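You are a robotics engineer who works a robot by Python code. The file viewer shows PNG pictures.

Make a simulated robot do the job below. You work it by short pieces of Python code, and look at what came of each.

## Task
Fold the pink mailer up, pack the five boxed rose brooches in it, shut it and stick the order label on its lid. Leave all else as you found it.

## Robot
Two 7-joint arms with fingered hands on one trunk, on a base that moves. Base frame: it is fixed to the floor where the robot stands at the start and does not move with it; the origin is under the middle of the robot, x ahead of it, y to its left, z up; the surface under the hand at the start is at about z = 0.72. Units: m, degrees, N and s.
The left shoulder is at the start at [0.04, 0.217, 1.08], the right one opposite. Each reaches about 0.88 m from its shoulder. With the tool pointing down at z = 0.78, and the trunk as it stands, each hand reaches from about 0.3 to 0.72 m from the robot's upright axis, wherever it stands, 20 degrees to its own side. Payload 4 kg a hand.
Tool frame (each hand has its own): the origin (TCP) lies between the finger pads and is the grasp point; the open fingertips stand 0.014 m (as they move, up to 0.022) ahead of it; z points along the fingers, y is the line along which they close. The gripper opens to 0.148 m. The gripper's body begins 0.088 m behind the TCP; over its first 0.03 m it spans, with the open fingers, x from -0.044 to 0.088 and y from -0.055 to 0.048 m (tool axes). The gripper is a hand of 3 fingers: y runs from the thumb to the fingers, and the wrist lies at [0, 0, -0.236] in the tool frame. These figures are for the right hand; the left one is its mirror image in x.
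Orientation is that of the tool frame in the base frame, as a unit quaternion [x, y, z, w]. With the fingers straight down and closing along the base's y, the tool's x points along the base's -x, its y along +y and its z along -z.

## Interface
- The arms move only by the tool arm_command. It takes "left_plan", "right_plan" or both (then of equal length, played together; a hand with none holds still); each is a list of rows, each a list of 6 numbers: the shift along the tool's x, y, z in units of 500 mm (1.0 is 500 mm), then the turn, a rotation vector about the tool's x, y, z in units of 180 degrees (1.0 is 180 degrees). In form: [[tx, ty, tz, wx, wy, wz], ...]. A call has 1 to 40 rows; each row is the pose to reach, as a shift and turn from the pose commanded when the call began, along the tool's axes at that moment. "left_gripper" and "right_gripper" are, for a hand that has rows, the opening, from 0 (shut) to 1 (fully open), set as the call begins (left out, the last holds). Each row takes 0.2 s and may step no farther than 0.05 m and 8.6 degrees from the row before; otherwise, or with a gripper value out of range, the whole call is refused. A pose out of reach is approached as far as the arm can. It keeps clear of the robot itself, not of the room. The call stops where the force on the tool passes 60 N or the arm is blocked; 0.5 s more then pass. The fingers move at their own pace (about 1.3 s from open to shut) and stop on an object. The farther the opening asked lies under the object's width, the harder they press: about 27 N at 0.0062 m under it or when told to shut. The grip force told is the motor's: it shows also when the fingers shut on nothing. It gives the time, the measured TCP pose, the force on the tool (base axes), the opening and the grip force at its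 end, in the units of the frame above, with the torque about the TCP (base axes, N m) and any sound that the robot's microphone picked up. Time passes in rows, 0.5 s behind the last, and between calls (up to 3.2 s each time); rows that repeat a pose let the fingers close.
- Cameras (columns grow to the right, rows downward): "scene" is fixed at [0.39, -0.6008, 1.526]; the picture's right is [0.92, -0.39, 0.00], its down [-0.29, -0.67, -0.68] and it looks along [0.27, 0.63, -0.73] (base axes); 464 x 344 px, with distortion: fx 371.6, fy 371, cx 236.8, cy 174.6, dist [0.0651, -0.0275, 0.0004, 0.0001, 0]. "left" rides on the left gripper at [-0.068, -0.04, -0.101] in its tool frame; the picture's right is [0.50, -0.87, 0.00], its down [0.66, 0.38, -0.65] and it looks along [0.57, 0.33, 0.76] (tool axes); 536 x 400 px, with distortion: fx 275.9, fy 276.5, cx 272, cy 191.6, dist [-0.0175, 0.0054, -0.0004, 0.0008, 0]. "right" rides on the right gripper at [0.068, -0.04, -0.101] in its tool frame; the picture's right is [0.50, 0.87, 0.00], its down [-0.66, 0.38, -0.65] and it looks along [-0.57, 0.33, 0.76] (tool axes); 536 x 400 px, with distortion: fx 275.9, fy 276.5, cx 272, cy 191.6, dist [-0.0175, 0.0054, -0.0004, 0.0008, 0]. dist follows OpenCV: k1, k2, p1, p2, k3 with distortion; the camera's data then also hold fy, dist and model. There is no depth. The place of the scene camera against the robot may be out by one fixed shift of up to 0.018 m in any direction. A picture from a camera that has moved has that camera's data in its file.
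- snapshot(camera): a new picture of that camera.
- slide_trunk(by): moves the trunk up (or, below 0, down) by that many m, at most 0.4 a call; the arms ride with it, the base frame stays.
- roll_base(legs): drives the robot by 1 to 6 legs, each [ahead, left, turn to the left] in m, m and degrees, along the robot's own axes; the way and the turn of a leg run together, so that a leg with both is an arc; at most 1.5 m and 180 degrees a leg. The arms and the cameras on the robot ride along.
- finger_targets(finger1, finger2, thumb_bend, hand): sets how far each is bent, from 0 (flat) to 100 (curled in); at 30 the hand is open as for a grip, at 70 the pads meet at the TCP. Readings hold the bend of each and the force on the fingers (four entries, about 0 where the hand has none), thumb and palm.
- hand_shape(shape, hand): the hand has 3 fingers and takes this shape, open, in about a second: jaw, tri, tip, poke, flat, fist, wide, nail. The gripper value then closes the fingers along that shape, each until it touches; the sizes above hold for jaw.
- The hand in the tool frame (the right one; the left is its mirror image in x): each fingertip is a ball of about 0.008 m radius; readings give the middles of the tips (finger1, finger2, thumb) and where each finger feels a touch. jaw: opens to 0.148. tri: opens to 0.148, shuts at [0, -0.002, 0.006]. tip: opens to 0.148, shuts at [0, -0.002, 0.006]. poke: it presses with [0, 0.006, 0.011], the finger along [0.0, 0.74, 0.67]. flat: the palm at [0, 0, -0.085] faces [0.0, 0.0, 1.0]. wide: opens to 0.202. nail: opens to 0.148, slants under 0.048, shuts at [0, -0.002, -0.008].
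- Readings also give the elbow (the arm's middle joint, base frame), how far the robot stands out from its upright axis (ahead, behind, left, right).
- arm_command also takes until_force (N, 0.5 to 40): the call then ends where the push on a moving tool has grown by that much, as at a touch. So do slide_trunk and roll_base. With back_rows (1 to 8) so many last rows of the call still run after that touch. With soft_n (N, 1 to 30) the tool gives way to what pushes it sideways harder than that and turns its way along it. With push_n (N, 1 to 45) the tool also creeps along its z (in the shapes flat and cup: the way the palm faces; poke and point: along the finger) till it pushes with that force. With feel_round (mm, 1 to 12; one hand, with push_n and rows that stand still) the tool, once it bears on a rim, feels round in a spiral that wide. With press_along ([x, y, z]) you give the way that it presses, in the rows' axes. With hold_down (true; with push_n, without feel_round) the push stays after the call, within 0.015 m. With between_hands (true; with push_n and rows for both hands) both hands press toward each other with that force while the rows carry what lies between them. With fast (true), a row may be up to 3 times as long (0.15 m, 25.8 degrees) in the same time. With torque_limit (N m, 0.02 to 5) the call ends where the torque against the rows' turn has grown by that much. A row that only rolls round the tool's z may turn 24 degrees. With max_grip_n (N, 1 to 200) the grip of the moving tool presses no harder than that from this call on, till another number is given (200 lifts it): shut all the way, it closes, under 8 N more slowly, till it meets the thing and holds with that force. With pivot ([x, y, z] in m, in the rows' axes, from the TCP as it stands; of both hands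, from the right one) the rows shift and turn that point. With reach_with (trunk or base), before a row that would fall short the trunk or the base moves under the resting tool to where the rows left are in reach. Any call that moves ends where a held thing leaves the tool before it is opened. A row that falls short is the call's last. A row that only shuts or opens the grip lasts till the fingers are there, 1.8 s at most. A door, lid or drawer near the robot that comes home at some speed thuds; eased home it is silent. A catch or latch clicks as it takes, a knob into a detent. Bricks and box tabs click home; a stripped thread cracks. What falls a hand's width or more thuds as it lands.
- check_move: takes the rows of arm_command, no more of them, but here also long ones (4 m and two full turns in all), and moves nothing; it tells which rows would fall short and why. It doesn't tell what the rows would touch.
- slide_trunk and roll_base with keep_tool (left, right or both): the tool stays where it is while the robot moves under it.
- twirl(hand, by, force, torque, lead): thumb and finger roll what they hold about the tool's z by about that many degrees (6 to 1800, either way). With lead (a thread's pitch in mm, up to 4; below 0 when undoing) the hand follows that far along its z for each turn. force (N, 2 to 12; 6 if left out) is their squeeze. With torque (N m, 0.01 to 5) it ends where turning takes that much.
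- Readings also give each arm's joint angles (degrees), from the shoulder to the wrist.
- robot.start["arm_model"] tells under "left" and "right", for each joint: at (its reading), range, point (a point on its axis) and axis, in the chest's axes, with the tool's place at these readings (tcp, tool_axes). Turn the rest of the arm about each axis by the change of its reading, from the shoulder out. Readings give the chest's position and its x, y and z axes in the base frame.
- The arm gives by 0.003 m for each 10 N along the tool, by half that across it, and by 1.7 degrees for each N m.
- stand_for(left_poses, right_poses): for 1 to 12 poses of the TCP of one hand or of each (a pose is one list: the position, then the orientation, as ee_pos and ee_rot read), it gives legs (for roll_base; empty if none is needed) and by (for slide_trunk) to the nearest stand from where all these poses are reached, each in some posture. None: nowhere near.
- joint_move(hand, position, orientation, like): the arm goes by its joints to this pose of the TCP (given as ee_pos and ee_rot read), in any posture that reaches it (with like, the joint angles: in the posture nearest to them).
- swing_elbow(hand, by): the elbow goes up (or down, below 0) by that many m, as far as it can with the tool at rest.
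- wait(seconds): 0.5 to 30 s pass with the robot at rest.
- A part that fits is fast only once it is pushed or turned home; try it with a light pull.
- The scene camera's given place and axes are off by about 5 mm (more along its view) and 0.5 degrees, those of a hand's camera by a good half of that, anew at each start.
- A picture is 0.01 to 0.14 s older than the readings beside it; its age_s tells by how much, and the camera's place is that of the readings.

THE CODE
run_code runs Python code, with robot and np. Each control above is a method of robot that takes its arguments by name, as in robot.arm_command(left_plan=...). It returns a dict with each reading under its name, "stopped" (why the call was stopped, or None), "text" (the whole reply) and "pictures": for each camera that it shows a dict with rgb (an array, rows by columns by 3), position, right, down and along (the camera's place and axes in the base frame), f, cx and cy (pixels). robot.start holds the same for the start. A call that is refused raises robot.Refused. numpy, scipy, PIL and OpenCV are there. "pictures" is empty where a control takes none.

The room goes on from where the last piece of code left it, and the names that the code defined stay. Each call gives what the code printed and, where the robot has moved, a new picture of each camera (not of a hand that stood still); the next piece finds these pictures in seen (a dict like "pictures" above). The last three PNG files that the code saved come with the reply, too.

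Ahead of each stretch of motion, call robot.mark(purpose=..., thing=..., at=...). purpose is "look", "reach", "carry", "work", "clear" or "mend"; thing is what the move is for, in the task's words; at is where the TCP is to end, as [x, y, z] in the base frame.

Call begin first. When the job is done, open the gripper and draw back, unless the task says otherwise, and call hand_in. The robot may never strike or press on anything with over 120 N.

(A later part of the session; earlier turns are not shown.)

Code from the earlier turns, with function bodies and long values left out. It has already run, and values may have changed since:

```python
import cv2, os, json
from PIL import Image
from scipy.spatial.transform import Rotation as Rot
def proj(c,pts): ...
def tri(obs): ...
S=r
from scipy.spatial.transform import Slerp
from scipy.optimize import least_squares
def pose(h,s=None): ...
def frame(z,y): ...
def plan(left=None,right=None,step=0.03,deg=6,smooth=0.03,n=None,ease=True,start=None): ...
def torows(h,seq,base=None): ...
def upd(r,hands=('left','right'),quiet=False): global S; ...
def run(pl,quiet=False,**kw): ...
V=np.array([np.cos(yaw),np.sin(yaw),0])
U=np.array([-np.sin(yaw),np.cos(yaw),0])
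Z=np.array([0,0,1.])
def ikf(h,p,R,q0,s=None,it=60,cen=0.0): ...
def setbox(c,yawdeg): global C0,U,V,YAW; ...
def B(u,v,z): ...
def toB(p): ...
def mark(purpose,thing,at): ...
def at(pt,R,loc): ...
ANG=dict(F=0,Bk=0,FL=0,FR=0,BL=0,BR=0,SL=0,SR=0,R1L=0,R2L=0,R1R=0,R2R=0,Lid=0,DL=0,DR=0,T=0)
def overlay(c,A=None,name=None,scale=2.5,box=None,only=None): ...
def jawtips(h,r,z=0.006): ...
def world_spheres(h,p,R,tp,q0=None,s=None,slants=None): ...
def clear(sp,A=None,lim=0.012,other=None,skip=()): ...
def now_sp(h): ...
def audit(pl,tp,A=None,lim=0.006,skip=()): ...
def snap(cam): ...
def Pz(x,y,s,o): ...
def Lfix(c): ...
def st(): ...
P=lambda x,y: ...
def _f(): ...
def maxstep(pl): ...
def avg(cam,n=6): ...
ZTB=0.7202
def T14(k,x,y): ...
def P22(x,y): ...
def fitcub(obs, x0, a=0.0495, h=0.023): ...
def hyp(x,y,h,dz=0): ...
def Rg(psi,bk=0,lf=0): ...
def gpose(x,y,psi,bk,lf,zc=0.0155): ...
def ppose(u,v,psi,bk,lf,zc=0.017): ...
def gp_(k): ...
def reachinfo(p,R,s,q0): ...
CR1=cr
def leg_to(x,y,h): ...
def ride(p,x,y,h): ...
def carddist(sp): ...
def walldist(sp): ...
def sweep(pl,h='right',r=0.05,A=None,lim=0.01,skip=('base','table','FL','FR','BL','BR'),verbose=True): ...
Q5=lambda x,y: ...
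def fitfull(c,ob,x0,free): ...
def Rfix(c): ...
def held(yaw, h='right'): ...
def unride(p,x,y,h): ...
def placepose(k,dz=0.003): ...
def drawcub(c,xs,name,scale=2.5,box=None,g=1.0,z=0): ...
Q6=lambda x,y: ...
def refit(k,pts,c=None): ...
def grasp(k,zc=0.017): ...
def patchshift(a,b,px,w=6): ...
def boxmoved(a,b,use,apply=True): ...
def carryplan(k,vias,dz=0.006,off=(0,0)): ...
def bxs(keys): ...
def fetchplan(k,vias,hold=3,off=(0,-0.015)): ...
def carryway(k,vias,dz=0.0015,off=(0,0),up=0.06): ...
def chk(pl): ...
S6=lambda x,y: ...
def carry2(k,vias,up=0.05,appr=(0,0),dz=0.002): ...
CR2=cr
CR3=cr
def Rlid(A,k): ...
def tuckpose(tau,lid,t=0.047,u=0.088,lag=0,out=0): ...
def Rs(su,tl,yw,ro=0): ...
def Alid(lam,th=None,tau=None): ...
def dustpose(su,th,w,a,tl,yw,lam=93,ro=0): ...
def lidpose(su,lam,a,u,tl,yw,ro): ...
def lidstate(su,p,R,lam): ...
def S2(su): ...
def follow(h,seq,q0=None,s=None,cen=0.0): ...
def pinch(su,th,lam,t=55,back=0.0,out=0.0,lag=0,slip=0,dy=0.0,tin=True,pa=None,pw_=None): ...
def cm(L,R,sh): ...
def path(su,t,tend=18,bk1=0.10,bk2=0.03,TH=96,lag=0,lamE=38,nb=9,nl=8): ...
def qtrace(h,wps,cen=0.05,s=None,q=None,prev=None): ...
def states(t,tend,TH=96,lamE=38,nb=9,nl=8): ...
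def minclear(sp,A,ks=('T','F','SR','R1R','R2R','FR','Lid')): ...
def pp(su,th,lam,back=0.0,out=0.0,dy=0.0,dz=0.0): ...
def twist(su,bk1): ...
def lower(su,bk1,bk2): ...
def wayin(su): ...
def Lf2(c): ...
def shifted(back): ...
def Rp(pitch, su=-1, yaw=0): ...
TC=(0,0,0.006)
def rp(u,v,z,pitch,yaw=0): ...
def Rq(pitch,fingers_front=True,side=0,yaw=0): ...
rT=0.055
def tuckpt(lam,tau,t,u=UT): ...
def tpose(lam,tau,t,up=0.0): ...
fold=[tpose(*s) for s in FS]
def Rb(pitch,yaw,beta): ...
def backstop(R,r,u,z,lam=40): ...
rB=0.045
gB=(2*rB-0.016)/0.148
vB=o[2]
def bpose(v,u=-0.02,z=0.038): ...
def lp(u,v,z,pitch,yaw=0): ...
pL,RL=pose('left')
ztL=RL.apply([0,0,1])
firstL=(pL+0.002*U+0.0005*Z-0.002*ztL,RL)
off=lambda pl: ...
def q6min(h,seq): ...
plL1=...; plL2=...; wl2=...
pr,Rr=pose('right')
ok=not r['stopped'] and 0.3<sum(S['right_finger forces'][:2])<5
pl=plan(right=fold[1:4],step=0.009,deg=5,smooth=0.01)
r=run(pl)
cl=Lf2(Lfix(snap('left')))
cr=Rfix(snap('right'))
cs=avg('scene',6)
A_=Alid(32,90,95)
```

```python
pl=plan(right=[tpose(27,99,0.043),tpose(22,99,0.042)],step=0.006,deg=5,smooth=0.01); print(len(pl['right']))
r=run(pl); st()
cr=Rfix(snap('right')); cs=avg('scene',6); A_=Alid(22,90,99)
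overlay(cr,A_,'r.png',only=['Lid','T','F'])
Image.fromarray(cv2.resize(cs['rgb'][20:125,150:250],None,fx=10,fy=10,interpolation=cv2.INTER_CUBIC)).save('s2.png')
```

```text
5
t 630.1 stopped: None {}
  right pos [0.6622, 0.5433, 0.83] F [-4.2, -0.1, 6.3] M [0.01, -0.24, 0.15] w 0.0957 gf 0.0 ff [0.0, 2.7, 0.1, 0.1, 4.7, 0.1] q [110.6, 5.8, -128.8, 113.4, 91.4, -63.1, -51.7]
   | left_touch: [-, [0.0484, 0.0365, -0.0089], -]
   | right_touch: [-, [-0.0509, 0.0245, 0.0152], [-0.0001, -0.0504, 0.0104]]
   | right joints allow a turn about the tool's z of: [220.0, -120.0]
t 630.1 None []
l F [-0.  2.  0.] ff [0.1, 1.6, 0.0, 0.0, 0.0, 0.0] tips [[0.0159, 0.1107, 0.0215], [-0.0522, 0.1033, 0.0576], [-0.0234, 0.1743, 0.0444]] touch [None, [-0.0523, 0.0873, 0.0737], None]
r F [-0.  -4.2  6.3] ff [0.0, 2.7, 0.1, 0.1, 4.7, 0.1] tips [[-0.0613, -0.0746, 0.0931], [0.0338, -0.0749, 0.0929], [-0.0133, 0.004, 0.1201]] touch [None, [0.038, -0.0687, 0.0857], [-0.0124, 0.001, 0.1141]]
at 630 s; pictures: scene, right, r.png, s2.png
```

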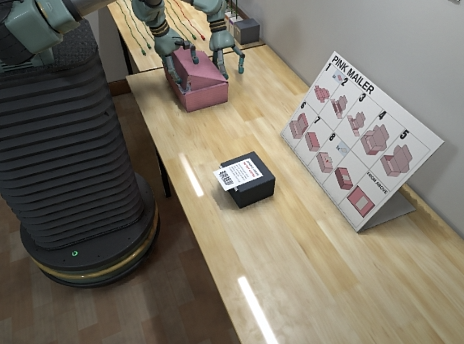

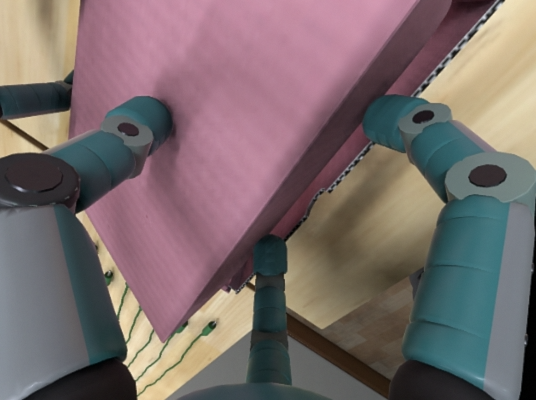

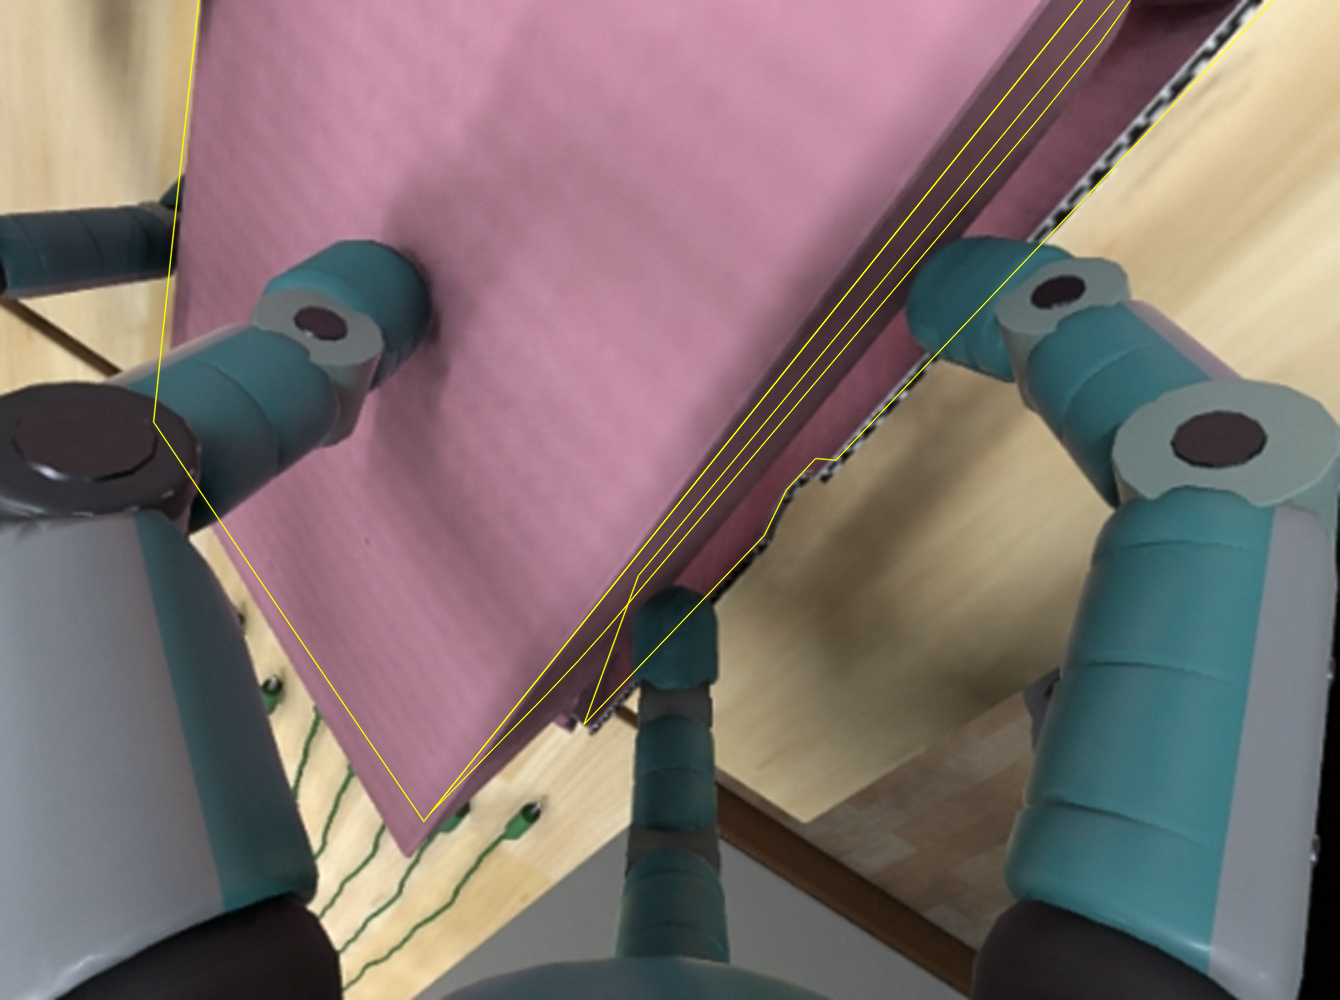

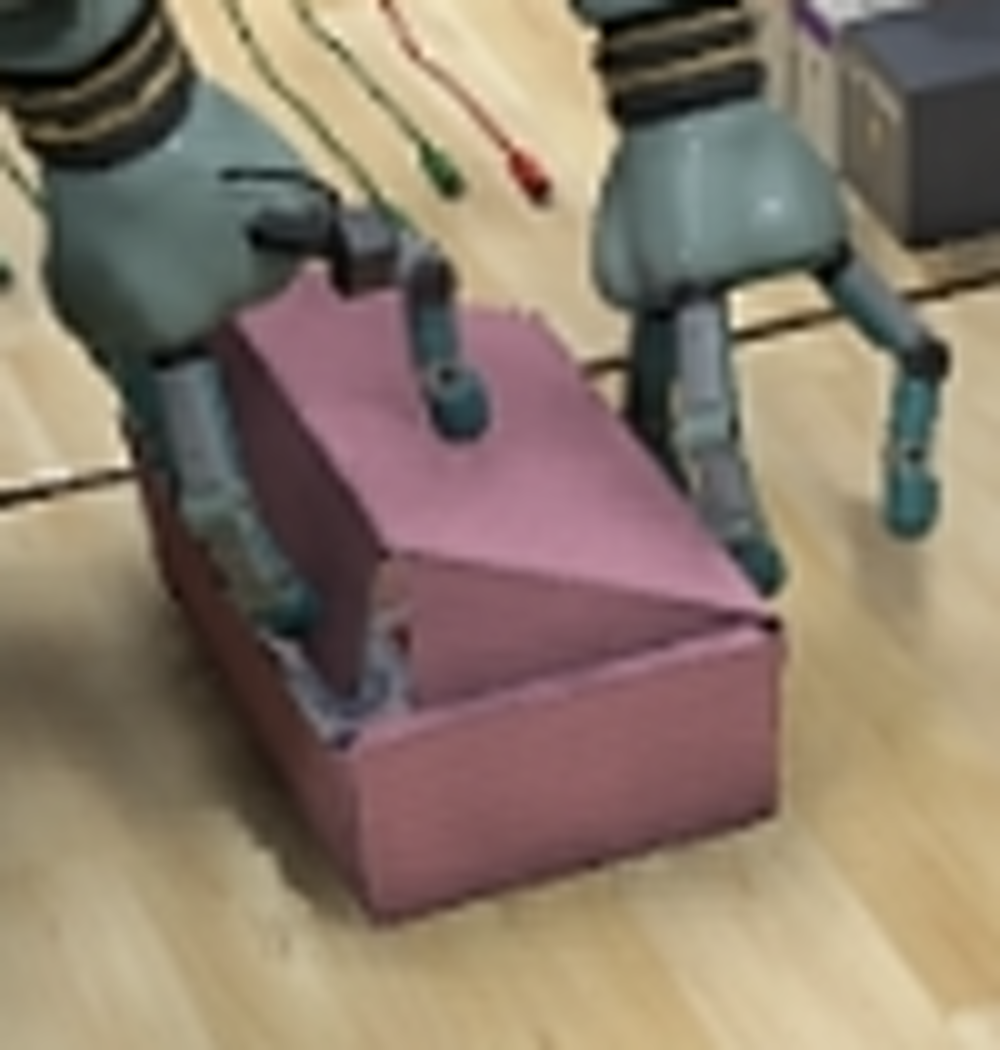

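```python
def thumbpose(lam,zf=0.0915,a=0.0905,d=0.0098):
    l=np.radians(lam); v=0.0844-a*np.cos(l)+d*np.sin(l); z=0.0754+a*np.sin(l)+d*np.cos(l)
    pitch=90-np.degrees(np.arcsin((z-zf)/0.0825))
    return at(B(-0.0133,v,z),Rq(pitch,True),(0,-rT,0.006))
SH=[thumbpose(l,zf) for l,zf in ((22,0.092),(19,0.091),(16,0.091),(13,0.091),(10,0.091),(7,0.091),(4,0.091),(2,0.091),(0.5,0.091),(0,0.091))]
plS={'right':SH}; print(maxstep(plS),chk(plS))
for p,R in SH: print(toB(p+R.apply(jawtips('right',rT))).round(4).tolist(),clear(world_spheres('right',p,R,jawtips('right',rT)),Alid(0,90,82),0.008,other=now_sp('left')))
qtrace('right',SH[-1:],cen=0);
```

```text
{'right': (np.float64(0.0033), np.float64(3.24))} every row is in reach
[[-0.0609, -0.074, 0.092], [0.0343, -0.074, 0.092], [-0.0133, 0.0042, 0.1184]] 
[[-0.0609, -0.0772, 0.091], [0.0343, -0.0772, 0.091], [-0.0133, 0.002, 0.1141]] f1-tip:F=8 f2-tip:F=8
[[-0.0609, -0.0802, 0.091], [0.0343, -0.0802, 0.091], [-0.0133, 0.0001, 0.1098]] f1-tip:F=7 f2-tip:F=7
[[-0.0609, -0.0828, 0.091], [0.0343, -0.0828, 0.091], [-0.0133, -0.0016, 0.1053]] f2-tip:F=7 f1-tip:F=7
[[-0.0609, -0.0849, 0.091], [0.0343, -0.0849, 0.091], [-0.0133, -0.003, 0.1008]] f1-tip:F=6 f2-tip:F=6
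[[-0.0609, -0.0866, 0.091], [0.0343, -0.0866, 0.091], [-0.0133, -0.0042, 0.0962]] f2-tip:F=7 f1-tip:F=7
[[-0.0609, -0.0877, 0.091], [0.0343, -0.0877, 0.091], [-0.0133, -0.0052, 0.0915]] th-tip:Lid=6 f2-tip:F=7 f1-tip:F=7
[[-0.0609, -0.0882, 0.091], [0.0343, -0.0882, 0.091], [-0.0133, -0.0057, 0.0884]] th-tip:Lid=3 f2-tip:F=7 f1-tip:F=7
[[-0.0609, -0.0884, 0.091], [0.0343, -0.0884, 0.091], [-0.0133, -0.006, 0.086]] th-tip:Lid=0 f1-tip:F=7 f2-tip:F=7
[[-0.0609, -0.0884, 0.091], [0.0343, -0.0884, 0.091], [-0.0133, -0.0061, 0.0852]] th-tip:Lid=-0 f1-tip:F=7 f2-tip:F=7
   [-0.013 -0.061  0.095] wrist [0.668 0.543 1.052] elbow [0.59 0.31 1.19] [ 104.    8. -124.   94.  127.  -69.  -86.] 0.0
at 630 s; pictures: scene
```

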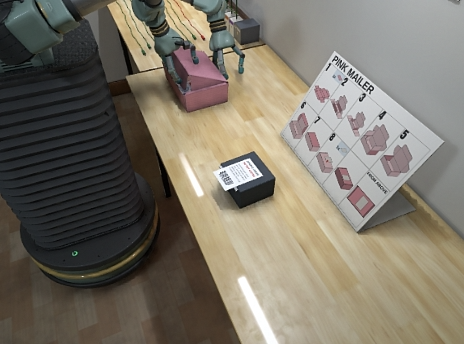

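```python
mark('work','the pink mailer\'s lid',SH[-1][0])
r=run({'right':SH+[SH[-1]]}); st()
cl=Lf2(Lfix(snap('left'))); cr=Rfix(snap('right')); cs=avg('scene',6); A_=Alid(0,90,82)
overlay(cr,A_,'r.png',only=['Lid','F','R1L','R1R'])
overlay(cl,A_,'l.png',only=['Lid','Bk'])
Image.fromarray(cv2.resize(cs['rgb'][20:125,150:250],None,fx=10,fy=10,interpolation=cv2.INTER_CUBIC)).save('s2.png')
```

```text
t 632.6 stopped: None {}
  right pos [0.6544, 0.5431, 0.8165] F [1.2, 0.0, 4.3] M [0.01, -0.31, 0.02] w 0.093 gf 0.1 ff [0.0, 0.0, 0.0, 0.1, 4.3, 0.0] q [103.9, 8.6, -123.2, 95.6, 125.8, -69.4, -84.1]
   | left_touch: [-, [0.0496, 0.0382, -0.009], -]
   | right_touch: [-, -, [0.0007, -0.0603, 0.014]]
   | right joints allow a turn about the tool's z of: [280.0, -130.0]
t 632.6 None []
l F [1.  0.2 0.5] ff [0.0, 0.9, 0.0, 0.0, 0.0, 0.0] tips [[0.0159, 0.1109, 0.0212], [-0.0523, 0.1032, 0.0567], [-0.0233, 0.1745, 0.0443]] touch [None, [-0.053, 0.0857, 0.0741], None]
r F [-0.   1.2  4.3] ff [0.0, 0.0, 0.0, 0.1, 4.3, 0.0] tips [[-0.061, -0.0867, 0.0899], [0.0341, -0.0848, 0.0898], [-0.0138, -0.0033, 0.0852]] touch [None, None, [-0.0137, 0.0014, 0.0766]]
at 633 s; pictures: scene, right, r.png, l.png, s2.png
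```

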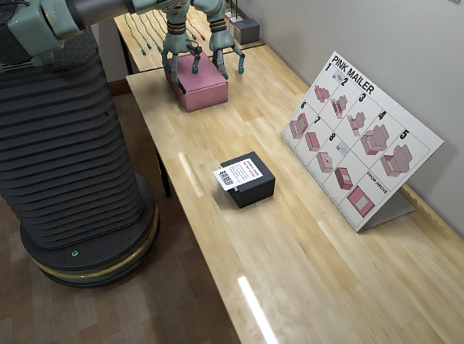

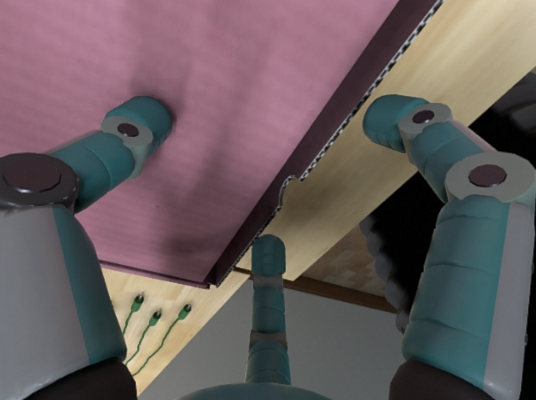

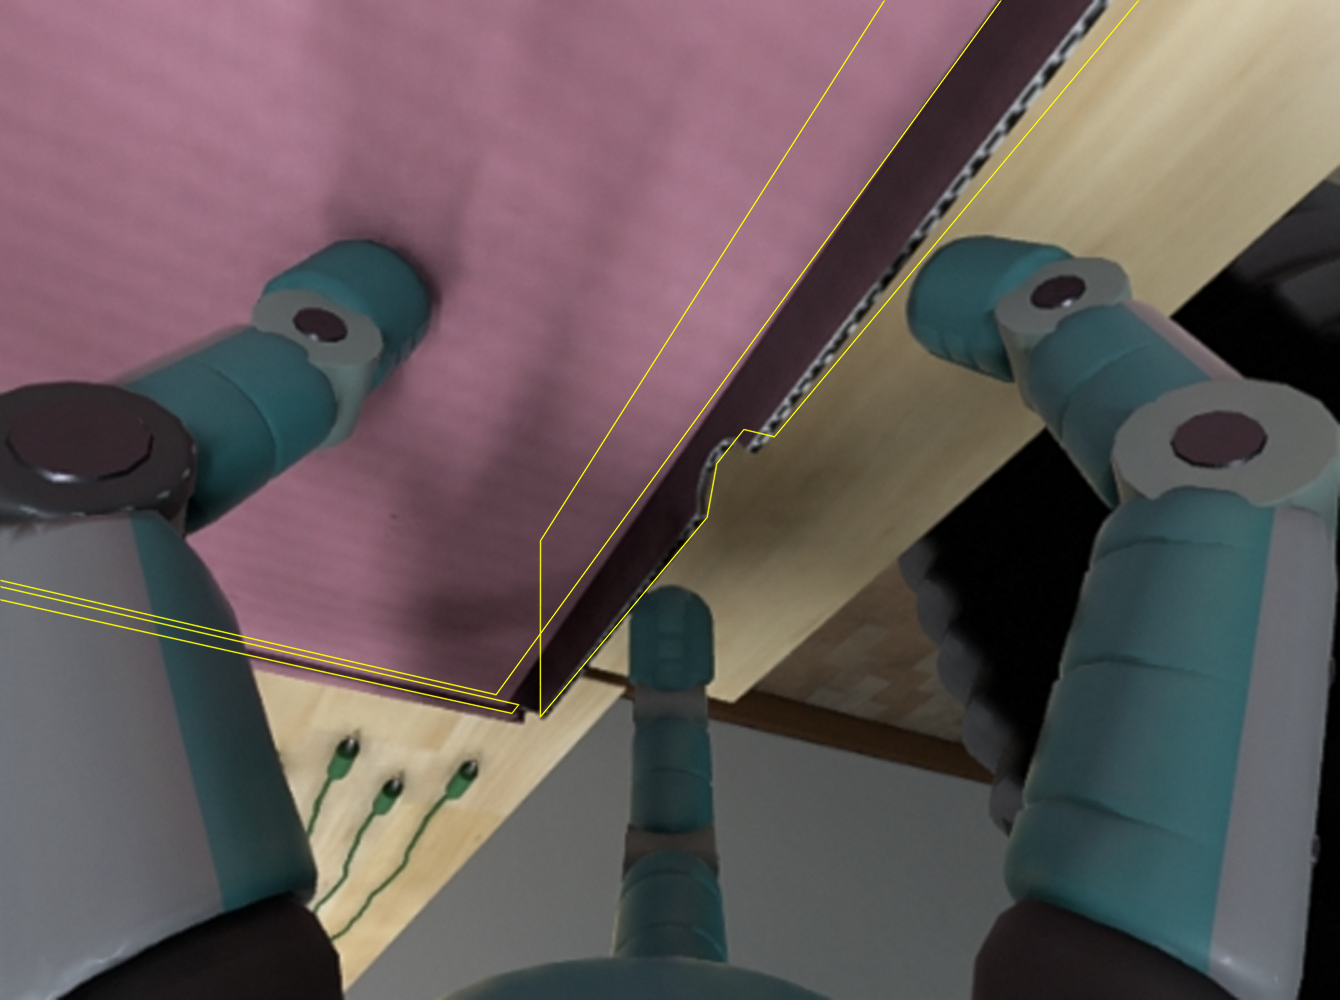

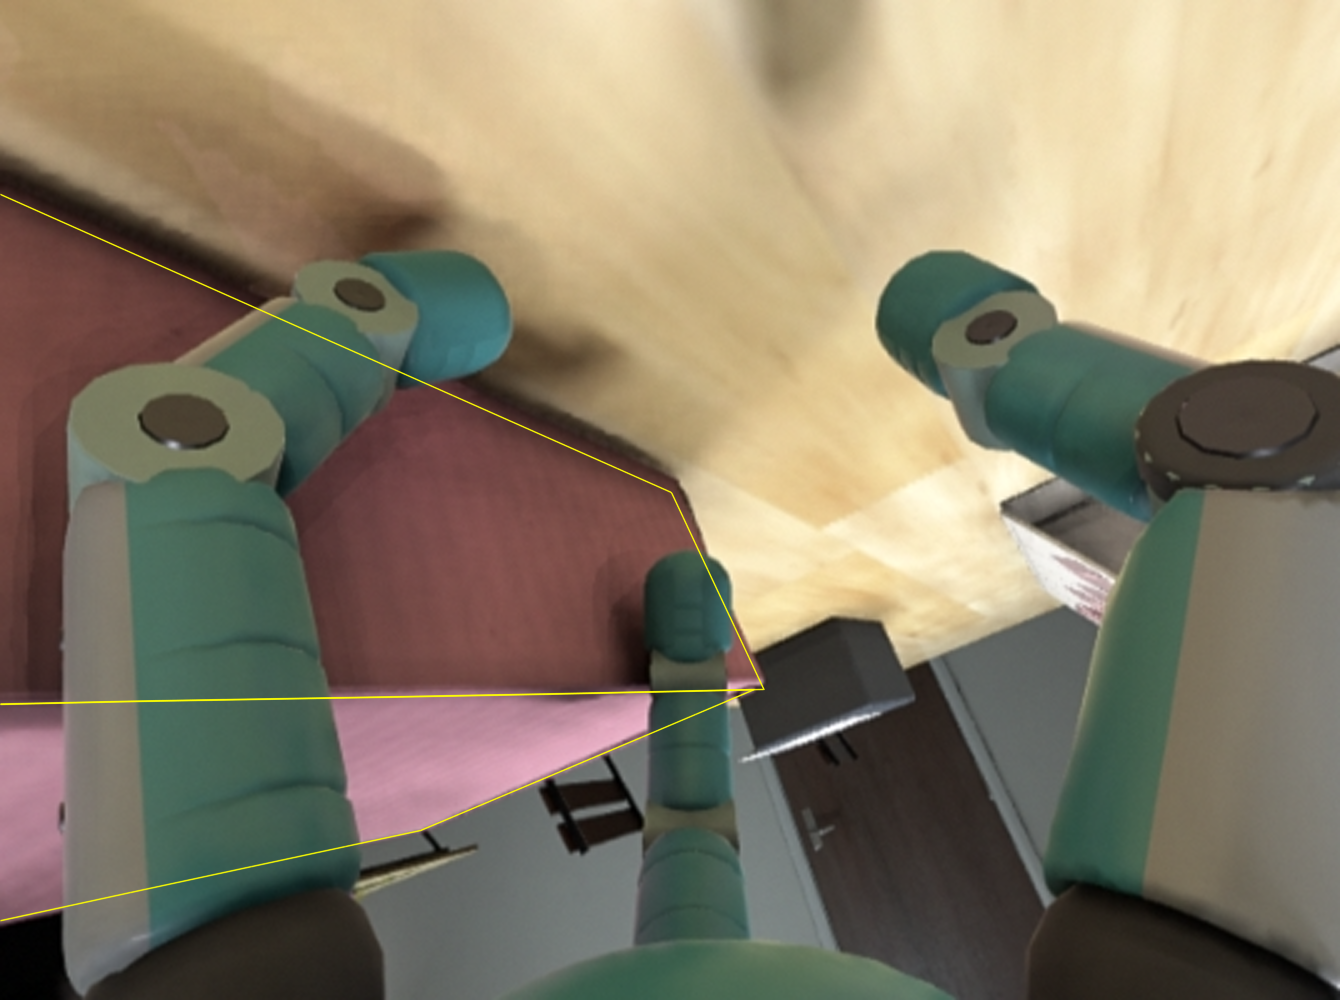

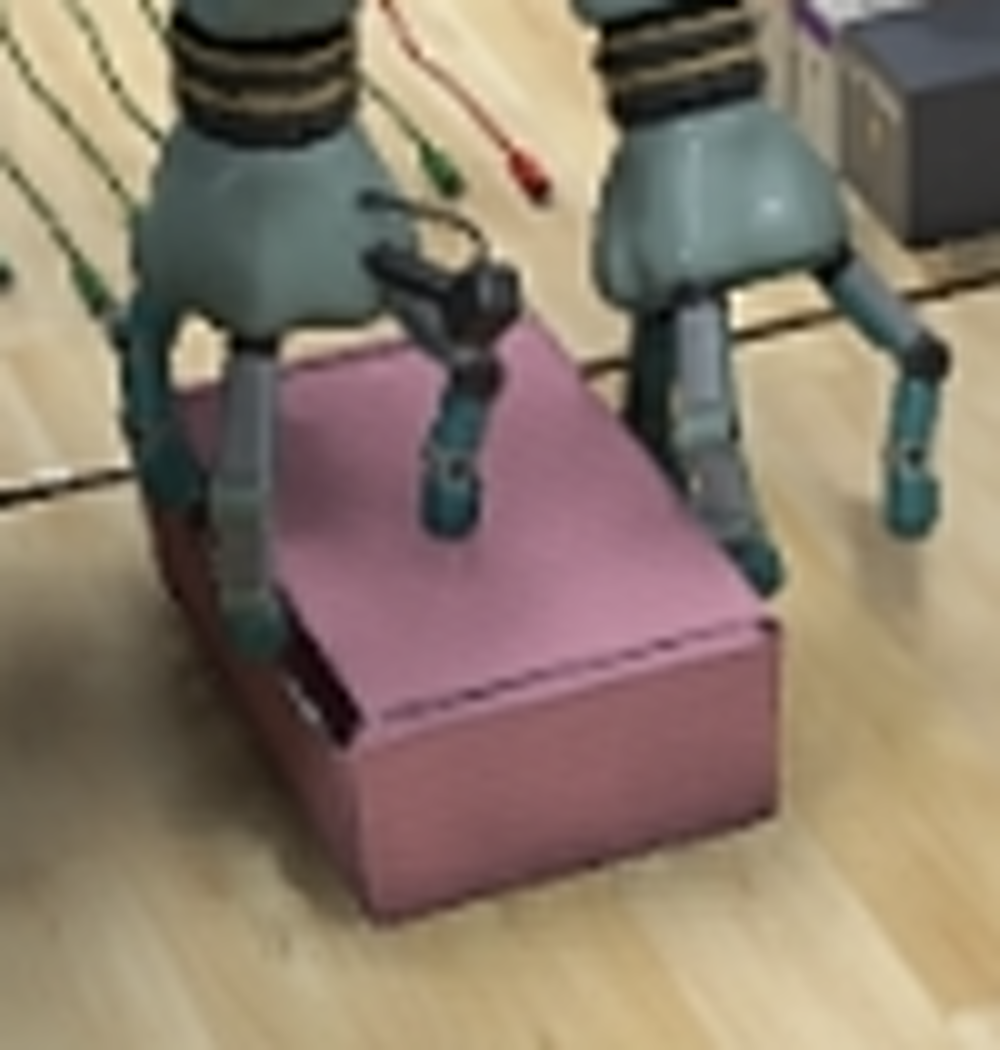

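```python
Image.fromarray(cv2.resize(cs['rgb'][140:220,200:290],None,fx=12,fy=12,interpolation=cv2.INTER_CUBIC)).save('s2.png')
for n,c in (('a',CR2),('b',CR3)):
    Image.fromarray(cv2.resize(c['rgb'],None,fx=2.5,fy=2.5,interpolation=cv2.INTER_CUBIC)).save(n+'.png'); print(np.round(c['position'],3),np.round(c['along'],2),c['cx'])
print(np.round(CR1['position'],3),CR1['cx'])
```

```text
[0.494 0.216 0.99 ] [ 0.48 -0.44 -0.76] 268.0
[ 0.54  -0.185  0.895] [ 0.48  0.44 -0.76] 268.0
[0.432 0.066 1.001] 272.0
at 633 s; pictures: s2.png, a.png, b.png
```

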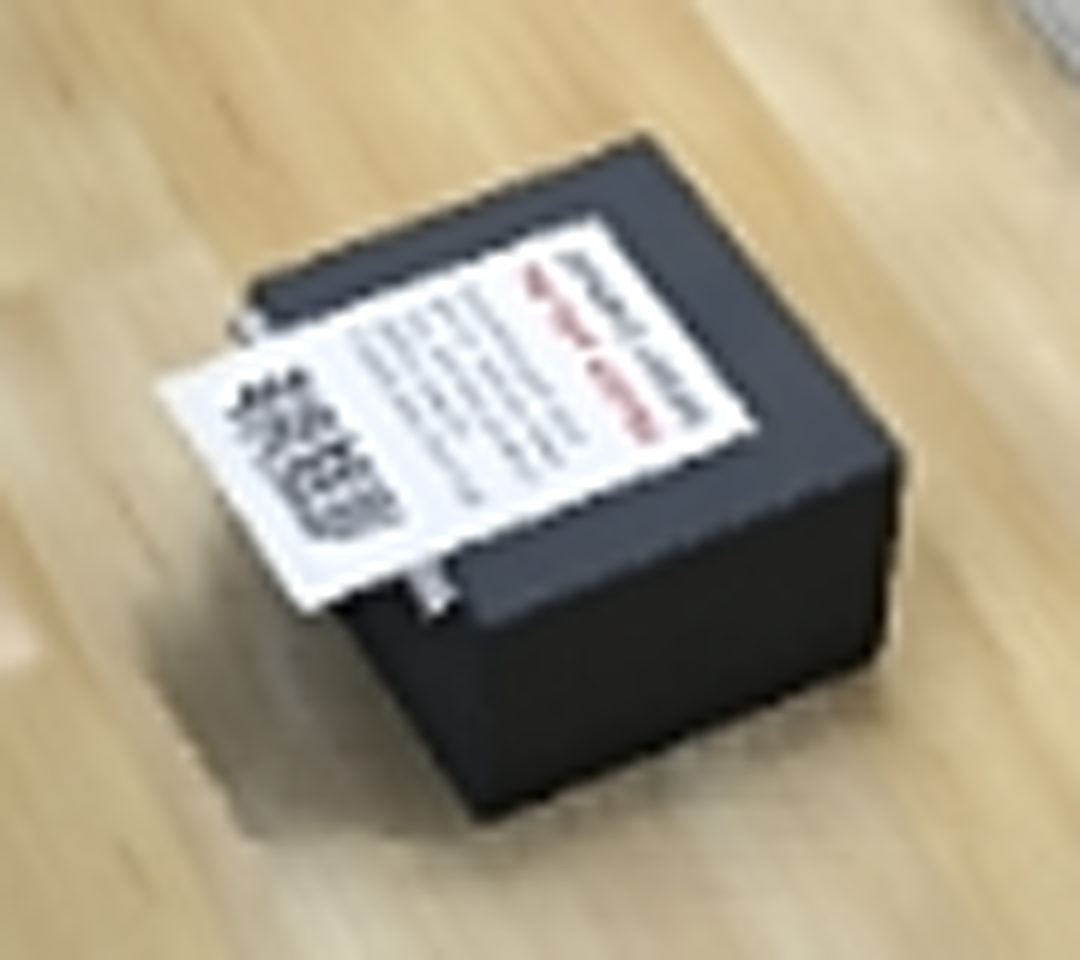

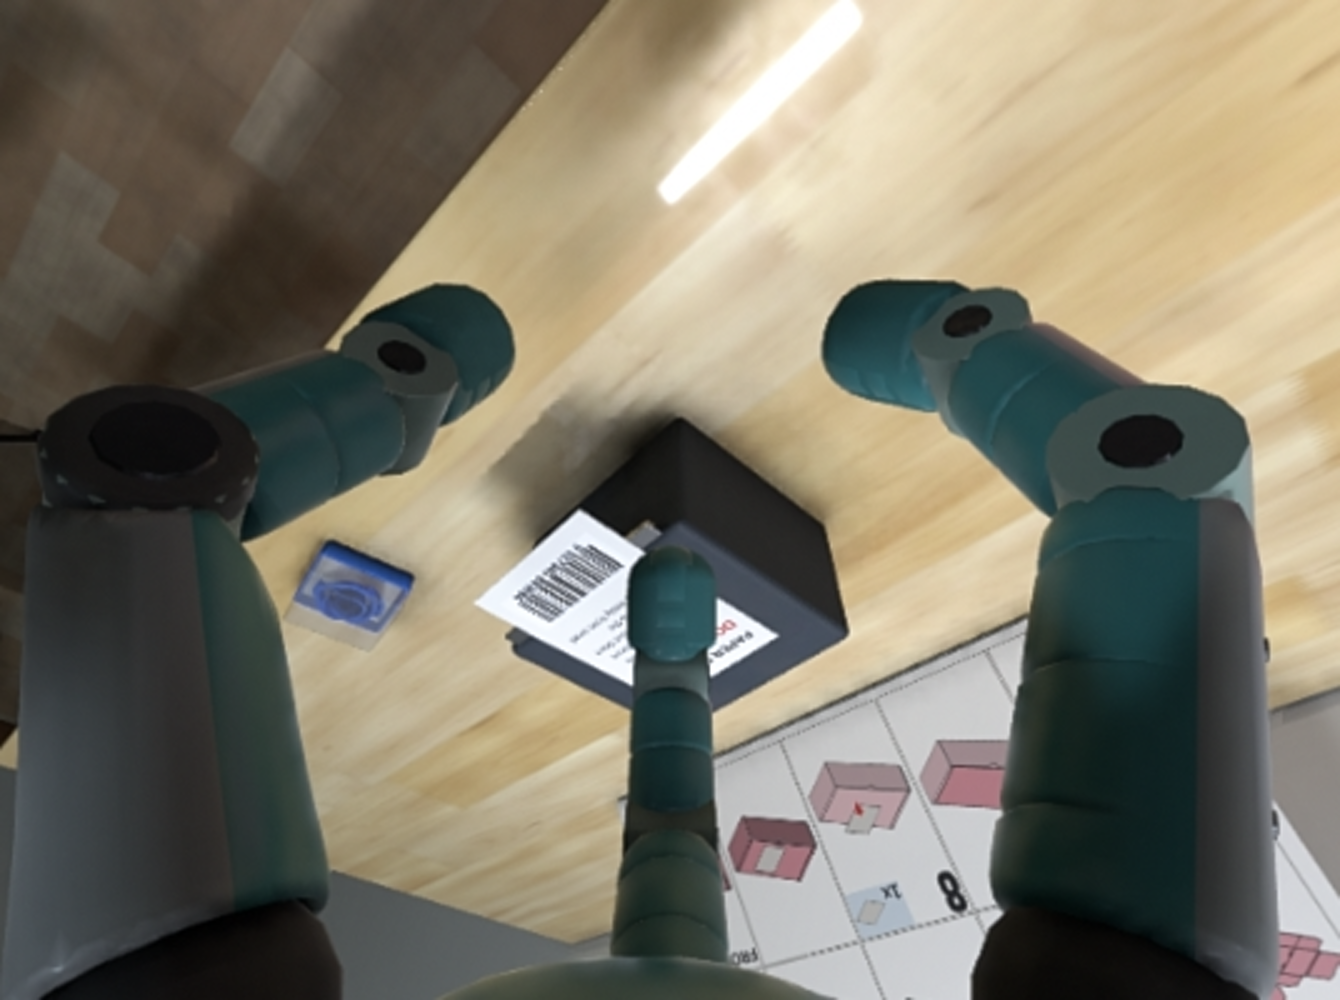

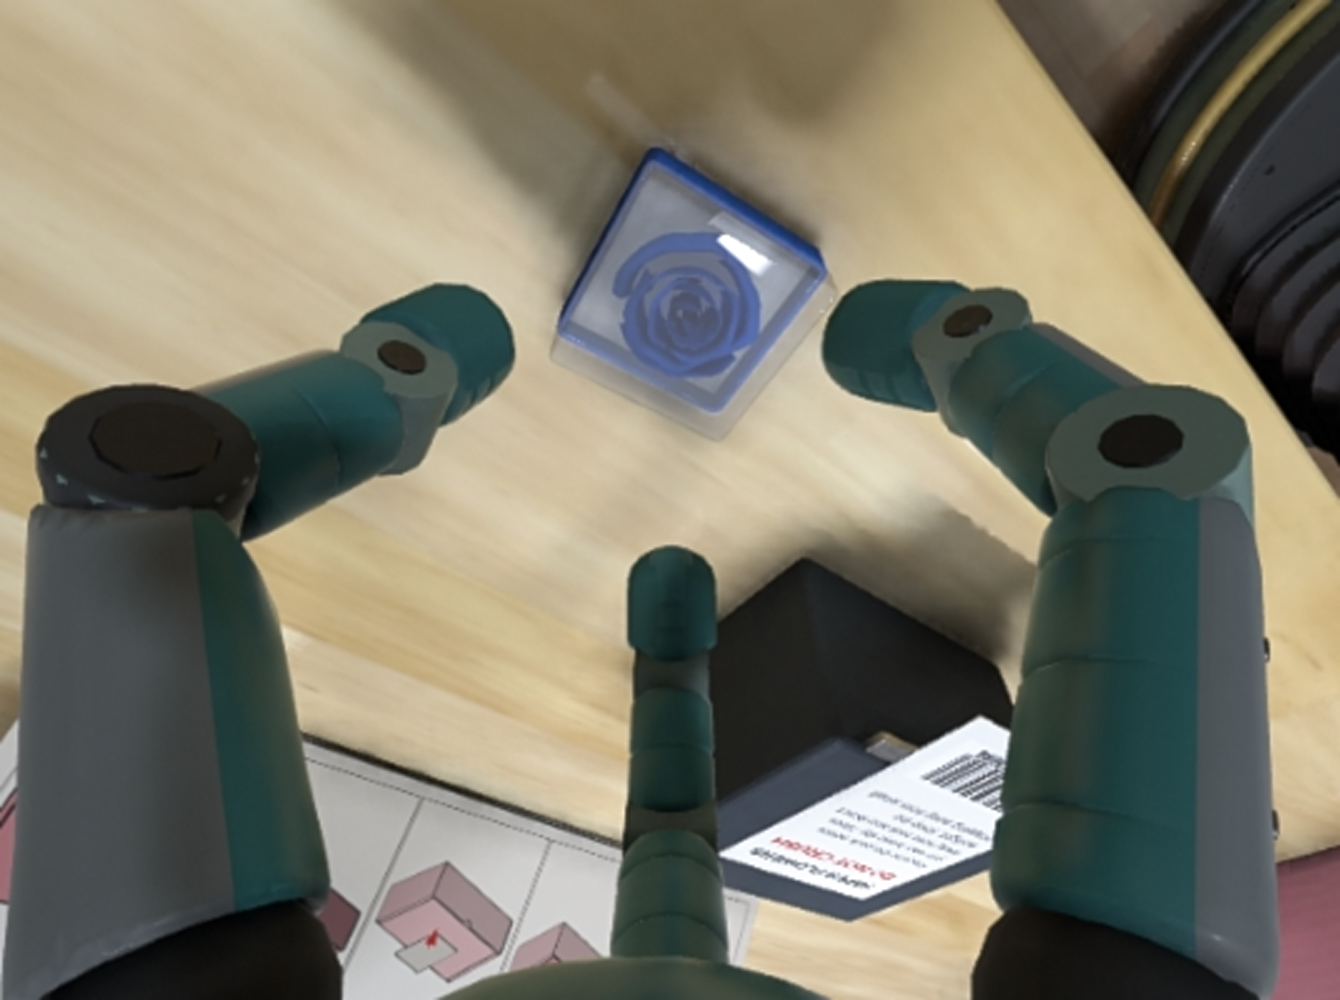

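```python
S12=lambda x,y:Pz(x,y,12,(200,140))
LOB=[(cs,S12(154,384),(-1,1)),(cs,S12(307,612),(-1,-1)),(cs,S12(757,424),(1,-1)),(cs,S12(598,215),(1,1)),
     (CR2,P(581,509),(-1,1)),(CR2,P(474,602),(-1,-1)),(CR2,P(779,637),(1,1)),(CR3,P(979,715),(-1,-1)),(CR3,P(721,858),(1,-1)),(CR3,P(876,902),(1,1))]
DOB=[(cs,S12(252,280),(-1,1,1)),(cs,S12(642,130),(1,1,1)),(cs,S12(905,455),(1,-1,1)),(cs,S12(485,628),(-1,-1,1)),(cs,S12(480,826),(-1,-1,0)),(cs,S12(882,660),(1,-1,0)),
     (CR2,P(683,521),(-1,1,1)),(CR2,P(849,632),(1,1,1)),(CR2,P(513,648),(-1,-1,1)),(CR2,P(680,417),(-1,1,0)),(CR2,P(825,524),(1,1,0)),
     (CR3,P(836,737),(-1,-1,1)),(CR3,P(853,920),(1,1,1)),(CR3,P(805,557),(-1,-1,0)),(CR3,P(995,662),(-1,1,0))]
def rectpt(x,s):
    a=np.radians(x[3]); e1=np.array([np.cos(a),np.sin(a),0]); e2=np.array([-np.sin(a),np.cos(a),0])
    p=np.array([x[0],x[1],x[2]])+s[0]*x[4]/2*e1+s[1]*x[5]/2*e2
    if len(s)>2 and s[2]==0: p[2]=ZTB
    return p
for nm,OB in (('label',LOB),('disp',DOB)):
    o=least_squares(lambda x:np.concatenate([proj(c,[rectpt(x,s)])[0]-px for c,px,s in OB]),[0.67,0.03,0.8,5,0.11,0.08],x_scale=[1e-3]*3+[1]+[1e-3]*2)
    print(nm,o.x.round(4),o.fun.round(1)); globals()['X'+nm]=o.x
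    print([rectpt(o.x,s).round(4).tolist() for s in ((-1,1),(-1,-1),(1,-1),(1,1))])
for i in (0,1): 
    pass
print('near-left tri',tri([cs,CR2],[S12(154,384),P(581,509)]) if True else '')
```

```text
label [0.6624 0.0373 0.7976 5.755  0.1115 0.0776] [-0.8 -1.2 -0.5 -0.9 -0.9 -0.1 -1.9 -0.7 -1.1 -2.  -1.4 -0.4 -1.3 -4.2
 -0.8  3.9 -1.2 -0.2 -3.2 -0.1]
[[0.603, 0.0703, 0.7976], [0.6108, -0.0069, 0.7976], [0.7218, 0.0043, 0.7976], [0.714, 0.0815, 0.7976]]
disp [0.6939 0.04   0.7941 4.9742 0.1061 0.1163] [-0.6 -0.6  0.3 -0.  -0.4 -0.5 -0.4 -1.1 -0.4 -0.1 -0.6  0.1 -0.8 -2.3
 -0.6 -1.2 -0.3 -1.2 -0.2 -4.  -1.4 -2.5  0.1  2.4 -3.5  0.4 -2.3 -0.7
 -2.2  1. ]
[[0.636, 0.0934, 0.7941], [0.6461, -0.0225, 0.7941], [0.7518, -0.0133, 0.7941], [0.7417, 0.1026, 0.7941]]
Traceback (most recent call last):
  File "code422", line 18, in <module>
    print('near-left tri',tri([cs,CR2],[S12(154,384),P(581,509)]) if True else '')
                          ~~~^^^^^^^^^^^^^^^^^^^^^^^^^^^^^^^^^^^^
TypeError: tri() takes 1 positional argument but 2 were given
at 633 s; pictures: none, as the robot has not moved
```

```python
def labframe(X):
    a=np.radians(X[3]); e1=np.array([np.cos(a),np.sin(a),0]); e2=np.array([-np.sin(a),np.cos(a),0]); return np.array(X[:3])-X[4]/2*e1,e1,e2
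def Rl(head,pitch,yw):   # label heading, label pitch (far end down), hand yaw in the label's plane
    R=frame([1,0,0],[0,0,-1]); return Rot.from_euler('z',head,degrees=True)*Rot.from_euler('y',pitch,degrees=True)*Rot.from_euler('z',yw,degrees=True)*R
GP=(0,-0.003,0.005); DEP=0.010
def lgrasp(X,yw,out=0.0,up=0.0):
    n,e1,e2=labframe(X); R=Rl(X[3],0,yw); return at(n+DEP*e1+up*Z-out*R.apply([0,0,1]),R,GP)
def llay(yw,pitch=16,up=0.0,u=0.0,vfar=0.065,L=0.11):
    t=np.radians(pitch); far=B(u,vfar,0.0772+up); return at(far+(L-DEP)*(-np.cos(t)*V+np.sin(t)*Z),Rl(YAW,pitch,yw),GP)
pr,Rr=pose('right')
for yw in (-20,0,20):
    g=lgrasp(Xlabel,yw); sl=Slerp([0,1],Rot.concatenate([Rr,g[1]]))
    w=[(pr+0.03*Z,Rr),(np.array([0.65,0.35,0.87]),sl(0.1)),(np.array([0.60,0.16,0.87]),sl(0.45)),(np.array([0.555,0.05,0.83]),sl(0.85)),lgrasp(Xlabel,yw,0.045),g,lgrasp(Xlabel,yw,0.02,0.04),(np.array([0.63,0.25,0.86]),Rl(3,6,yw)),llay(yw,16,0.03),llay(yw,16)]
    pl=plan(right=w,step=0.03,deg=5); print(yw,chk(pl)); qtrace('right',w,cen=0.003)
```

```text
-20 every row is in reach
   [-0.013 -0.058  0.125] wrist [0.67  0.543 1.082] elbow [0.6  0.29 1.18] [ 100.   12. -112.   95.  127.  -83.  -78.] 0.0
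   [-0.206 -0.066  0.148] wrist [0.627 0.355 1.105] elbow [0.52 0.11 1.17] [ 102.   44. -110.  118.  113.  -90.  -79.] 0.0
   [-0.395 -0.121  0.148] wrist [0.455 0.185 1.055] elbow [ 0.28 -0.03  1.11] [  88.   88. -105.  143.   60.  -80.  -84.] 0.0
   [-0.504 -0.168  0.108] wrist [0.332 0.1   0.887] elbow [ 0.22 -0.03  1.11] [  65.   95. -130.  128.  -36.  -77.  -24.] 0.0
   [-0.509 -0.155  0.073] wrist [0.34  0.103 0.795] elbow [ 0.29 -0.02  1.04] [  41.   79. -118.  112.  -32. -108.    1.] 0.0
   [-0.521 -0.111  0.073] wrist [0.383 0.092 0.795] elbow [ 0.29 -0.02  1.04] [  37.   79. -105.  108.  -35.  -96.   -4.] 0.0
   [-0.516 -0.131  0.113] wrist [0.364 0.097 0.835] elbow [ 0.27 -0.02  1.07] [ 32.  85. -99. 117. -36. -95.  -8.] 0.0
   [-0.305 -0.089  0.138] wrist [0.406 0.319 0.883] elbow [0.35 0.05 0.93] [  30.   57.  -83.  139.   -5. -124.  -44.] 0.0
   [ 0.002 -0.036  0.133] wrist [0.461 0.634 0.916] elbow [0.42 0.38 0.81] [  29.   -2.  -71.  110.    1. -140.  -67.] 0.0
   [ 0.002 -0.036  0.103] wrist [0.461 0.634 0.886] elbow [0.4  0.38 0.8 ] [  25.   -2.  -69.  106.   -7. -131.  -70.] 0.0
0 every row is in reach
   [-0.013 -0.058  0.125] wrist [0.67  0.543 1.082] elbow [0.6  0.29 1.18] [ 100.   12. -112.   95.  127.  -83.  -78.] 0.0
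   [-0.206 -0.066  0.148] wrist [0.627 0.348 1.105] elbow [0.51 0.1  1.17] [ 101.   45. -108.  118.  113.  -89.  -82.] 0.0
   [-0.395 -0.121  0.148] wrist [0.454 0.149 1.055] elbow [ 0.25 -0.03  1.11] [  85.   93. -102.  139.   62.  -62. -105.] 0.0
   [-0.504 -0.168  0.108] wrist [0.327 0.029 0.887] elbow [0.06 0.05 0.97] [ 125.  132. -146.  116.  -42.    6.  -85.] 0.0
   [-0.526 -0.156  0.073] wrist [0.332 0.004 0.795] elbow [0.09 0.12 0.86] [ 146.  147. -147.   97.  -39.   34. -117.] 0.0093
   [-0.523 -0.111  0.073] wrist [0.377 0.009 0.795] elbow [0.13 0.12 0.84] [ 155.  147. -147.   95.  -54.   33. -106.] 0.0285
   [-0.524 -0.131  0.113] wrist [0.357 0.007 0.835] elbow [0.1  0.12 0.86] [ 147.  146. -146.  103.  -51.   28. -100.] 0.0
   [-0.305 -0.089  0.138] wrist [0.396 0.238 0.885] elbow [0.13 0.12 0.84] [ 155.  147. -147.  144.   13.  -42. -147.] 0.2526
   [-0.    -0.037  0.133] wrist [0.448 0.551 0.92 ] elbow [0.23 0.02 0.94] [ 170.  122. -147.  144. -164. -160.   83.] 0.8386
   [-0.    -0.037  0.103] wrist [0.448 0.551 0.89 ] elbow [0.55 0.5  1.22] [ 111.  -23. -147.  119. -164.  104. -172.] 0.2522
20 right hand would fall short: row 21, 22, 23, 24, 25, 26, 27, 28, 29, 30, 31, 32, 33, 34, 35, 36, 37, 38, 39, 40 (row 21: joint 3, 7 at its end (1 is a
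   [-0.013 -0.058  0.125] wrist [0.67  0.543 1.082] elbow [0.6  0.29 1.18] [ 100.   12. -112.   95.  127.  -83.  -78.] 0.0
   [-0.206 -0.066  0.148] wrist [0.628 0.341 1.105] elbow [0.51 0.09 1.16] [ 100.   46. -107.  118.  113.  -88.  -85.] 0.0
   [-0.395 -0.121  0.148] wrist [0.46  0.113 1.054] elbow [ 0.23 -0.03  1.12] [  83.   96.  -99.  133.   74.  -49. -130.] 0.0
   [-0.504 -0.168  0.108] wrist [ 0.344 -0.04   0.887] elbow [ 0.16 -0.02  1.1 ] [  91.  105. -140.  102.   32.   44. -166.] 0.0
   [-0.543 -0.152  0.073] wrist [ 0.359 -0.092  0.795] elbow [ 0.2  -0.01  1.01] [ -33.   73.  -15.   74.   17.   74. -172.] 0.0
   [-0.524 -0.111  0.073] wrist [ 0.4   -0.072  0.795] elbow [0.2  0.01 0.97] [ -27.   65.   -5.   75.    3.   60. -156.] 0.0
   [-0.533 -0.129  0.113] wrist [ 0.382 -0.081  0.835] elbow [0.16 0.01 0.98] [ -39.   62.   15.   82.   -6.   56. -145.] 0.0
   [-0.305 -0.089  0.138] wrist [0.414 0.158 0.883] elbow [0.16 0.05 0.91] [ -28.   52.    2.  128.   -5.   -8. -124.] 0.0
   [-0.002 -0.036  0.133] wrist [0.464 0.469 0.916] elbow [0.33 0.27 0.77] [  12.   14.  -46.  130.    2.  -73. -121.] 0.0
   [-0.002 -0.036  0.103] wrist [0.464 0.469 0.886] elbow [0.33 0.25 0.78] [  13.   18.  -51.  126.   -5.  -68. -114.] 0.0
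at 633 s; pictures: scene
```

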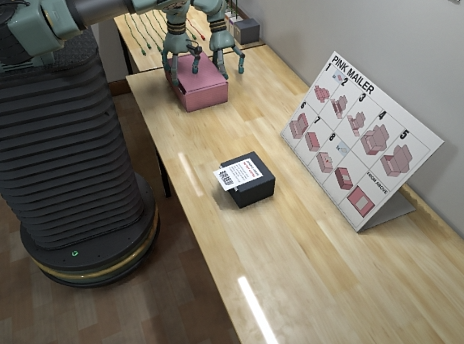

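```python
def boxdist(sp,X,z0,z1):
    n,e1,e2=labframe(X); d=sp[1]-np.array([X[0],X[1],(z0+z1)/2]); q=np.abs(np.c_[d@e1,d@e2,d[:,2]])-[X[4]/2,X[5]/2,(z1-z0)/2]
    dd=np.linalg.norm(np.maximum(q,0),axis=1)+np.minimum(q.max(1),0)-sp[2]; i=dd.argmin(); return round(float(dd[i]),4),sp[0][i]
def tabledist(sp):
    q=np.c_[0.485-sp[1][:,0],sp[1][:,2]-ZTB]; dd=np.linalg.norm(np.maximum(q,0),axis=1)+np.minimum(q.max(1),0)-sp[2]; i=dd.argmin(); return round(float(dd[i]),4),sp[0][i]
ANG.update(Alid(0,90,82))
YL=-15; rL=0.03; gL=(2*rL-0.016)/0.148
g=lgrasp(Xlabel,YL); sl=Slerp([0,1],Rot.concatenate([Rr,g[1]]))
up1=(pr+0.009*Z,Rr)
w=[(pr+0.035*Z-0.02*U,Rr),(np.array([0.65,0.36,0.865]),sl(0.12)),(np.array([0.605,0.17,0.86]),sl(0.46)),(np.array([0.562,0.07,0.815]),sl(0.88)),lgrasp(Xlabel,YL,0.045,-0.001)]
plG=plan(right=w,start={'right':up1},step=0.033,deg=6,smooth=0.04); print(len(plG['right']),maxstep({'right':[up1]+plG['right']}),chk(plG))
q=np.array(S['right_joint angles'])
for i,(p,R) in enumerate(plG['right']):
    sp=world_spheres('right',p,R,jawtips('right',0.055 if i<4 else rL),q); q=sp[3]
    print(i,p.round(3),q.round(0),boxdist(sp,Xlabel,0.797,0.798),boxdist(sp,Xdisp,ZTB,0.796),tabledist(sp),clear(sp,None,0.015,other=now_sp('left'),skip=('table',)))
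```

```text
21 {'right': (np.float64(0.0427), np.float64(7.64))} every row is in reach
0 [0.655 0.53  0.841] [ 107.   11. -123.   97.  129.  -71.  -85.] (0.3864, 'cam') (0.3693, 'cam') (0.1031, 'th-tip') 
1 [0.654 0.51  0.849] [ 108.   14. -123.  100.  127.  -71.  -85.] (0.3711, 'cam') (0.3546, 'cam') (0.1116, 'th-tip') 
2 [0.654 0.487 0.854] [ 110.   17. -124.  104.  125.  -70.  -84.] (0.3536, 'cam') (0.3376, 'cam') (0.1186, 'th-tip') 
3 [0.653 0.461 0.857] [ 111.   21. -125.  108.  121.  -69.  -83.] (0.3325, 'cam') (0.3152, 'f1-tip') (0.1214, 'f2-tip') 
4 [0.652 0.432 0.859] [ 112.   25. -127.  112.  117.  -69.  -83.] (0.3099, 'cam') (0.2953, 'cam') (0.1235, 'f2-tip') 
5 [0.651 0.399 0.862] [ 114.   30. -129.  115.  112.  -68.  -82.] (0.286, 'cam') (0.2694, 'f1-prox') (0.1255, 'f2-tip') 
6 [0.648 0.364 0.864] [ 116.   36. -131.  120.  106.  -68.  -81.] (0.255, 'f1-prox') (0.238, 'f1-prox') (0.1266, 'f2-tip') 
7 [0.642 0.326 0.864] [ 118.   43. -134.  126.   96.  -68.  -77.] (0.2211, 'f1-prox') (0.2051, 'f1-prox') (0.1255, 'f2-tip') 
8 [0.633 0.286 0.863] [ 119.   51. -137.  133.   84.  -71.  -72.] (0.1857, 'f1-prox') (0.1686, 'f1-tip') (0.1229, 'f2-tip') 
9 [0.623 0.245 0.862] [ 120.   62. -140.  138.   72.  -74.  -71.] (0.148, 'f1-tip') (0.131, 'f1-tip') (0.1203, 'f2-tip') 
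10 [0.613 0.204 0.861] [ 120.   74. -142.  142.   61.  -75.  -75.] (0.1098, 'f1-tip') (0.0964, 'f1-tip') (0.1179, 'f2-tip') 
11 [0.603 0.168 0.857] [ 119.   86. -144.  143.   48.  -73.  -80.] (0.0772, 'f1-tip') (0.0716, 'f1-tip') (0.1126, 'f2-tip') 
12 [0.595 0.146 0.849] [ 116.   94. -146.  143.   32.  -67.  -82.] (0.0557, 'f1-tip') (0.0596, 'f1-tip') (0.1044, 'f2-tip') 
13 [0.587 0.129 0.841] [ 110.   99. -147.  141.   12.  -61.  -77.] (0.0397, 'f1-tip') (0.055, 'f1-tip') (0.0959, 'f2-tip') 
14 [0.58  0.112 0.834] [ 101.  100. -147.  138.   -9.  -58.  -63.] (0.0294, 'f1-tip') (0.0566, 'f1-tip') (0.0884, 'f2-tip') 
15 [0.574 0.097 0.827] [  92.   98. -147.  134.  -26.  -62.  -46.] (0.0269, 'f1-tip') (0.059, 'f2-tip') (0.0817, 'f2-tip') 
16 [0.568 0.084 0.821] [  85.   94. -147.  129.  -36.  -71.  -30.] (0.0302, 'f1-tip') (0.0568, 'f2-tip') (0.075, 'f2-prox') 
17 [0.565 0.072 0.815] [  78.   90. -147.  124.  -39.  -82.  -18.] (0.0324, 'f2-tip') (0.0558, 'f2-tip') (0.0647, 'f2-prox') 
18 [0.565 0.061 0.808] [  73.   86. -147.  119.  -39.  -92.   -8.] (0.0261, 'f2-tip') (0.0555, 'f2-tip') (0.0546, 'f2-prox') 
19 [0.566 0.05  0.801] [  68.   81. -147.  114.  -36. -102.    2.] (0.0226, 'f2-tip') (0.0542, 'f2-tip') (0.0446, 'f2-prox') 
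20 [0.568 0.041 0.794] [  63.   78. -144.  109.  -33. -111.   10.] (0.0232, 'f2-tip') (0.0521, 'f2-tip') (0.0348, 'f1-prox')
at 633 s; pictures: scene
```

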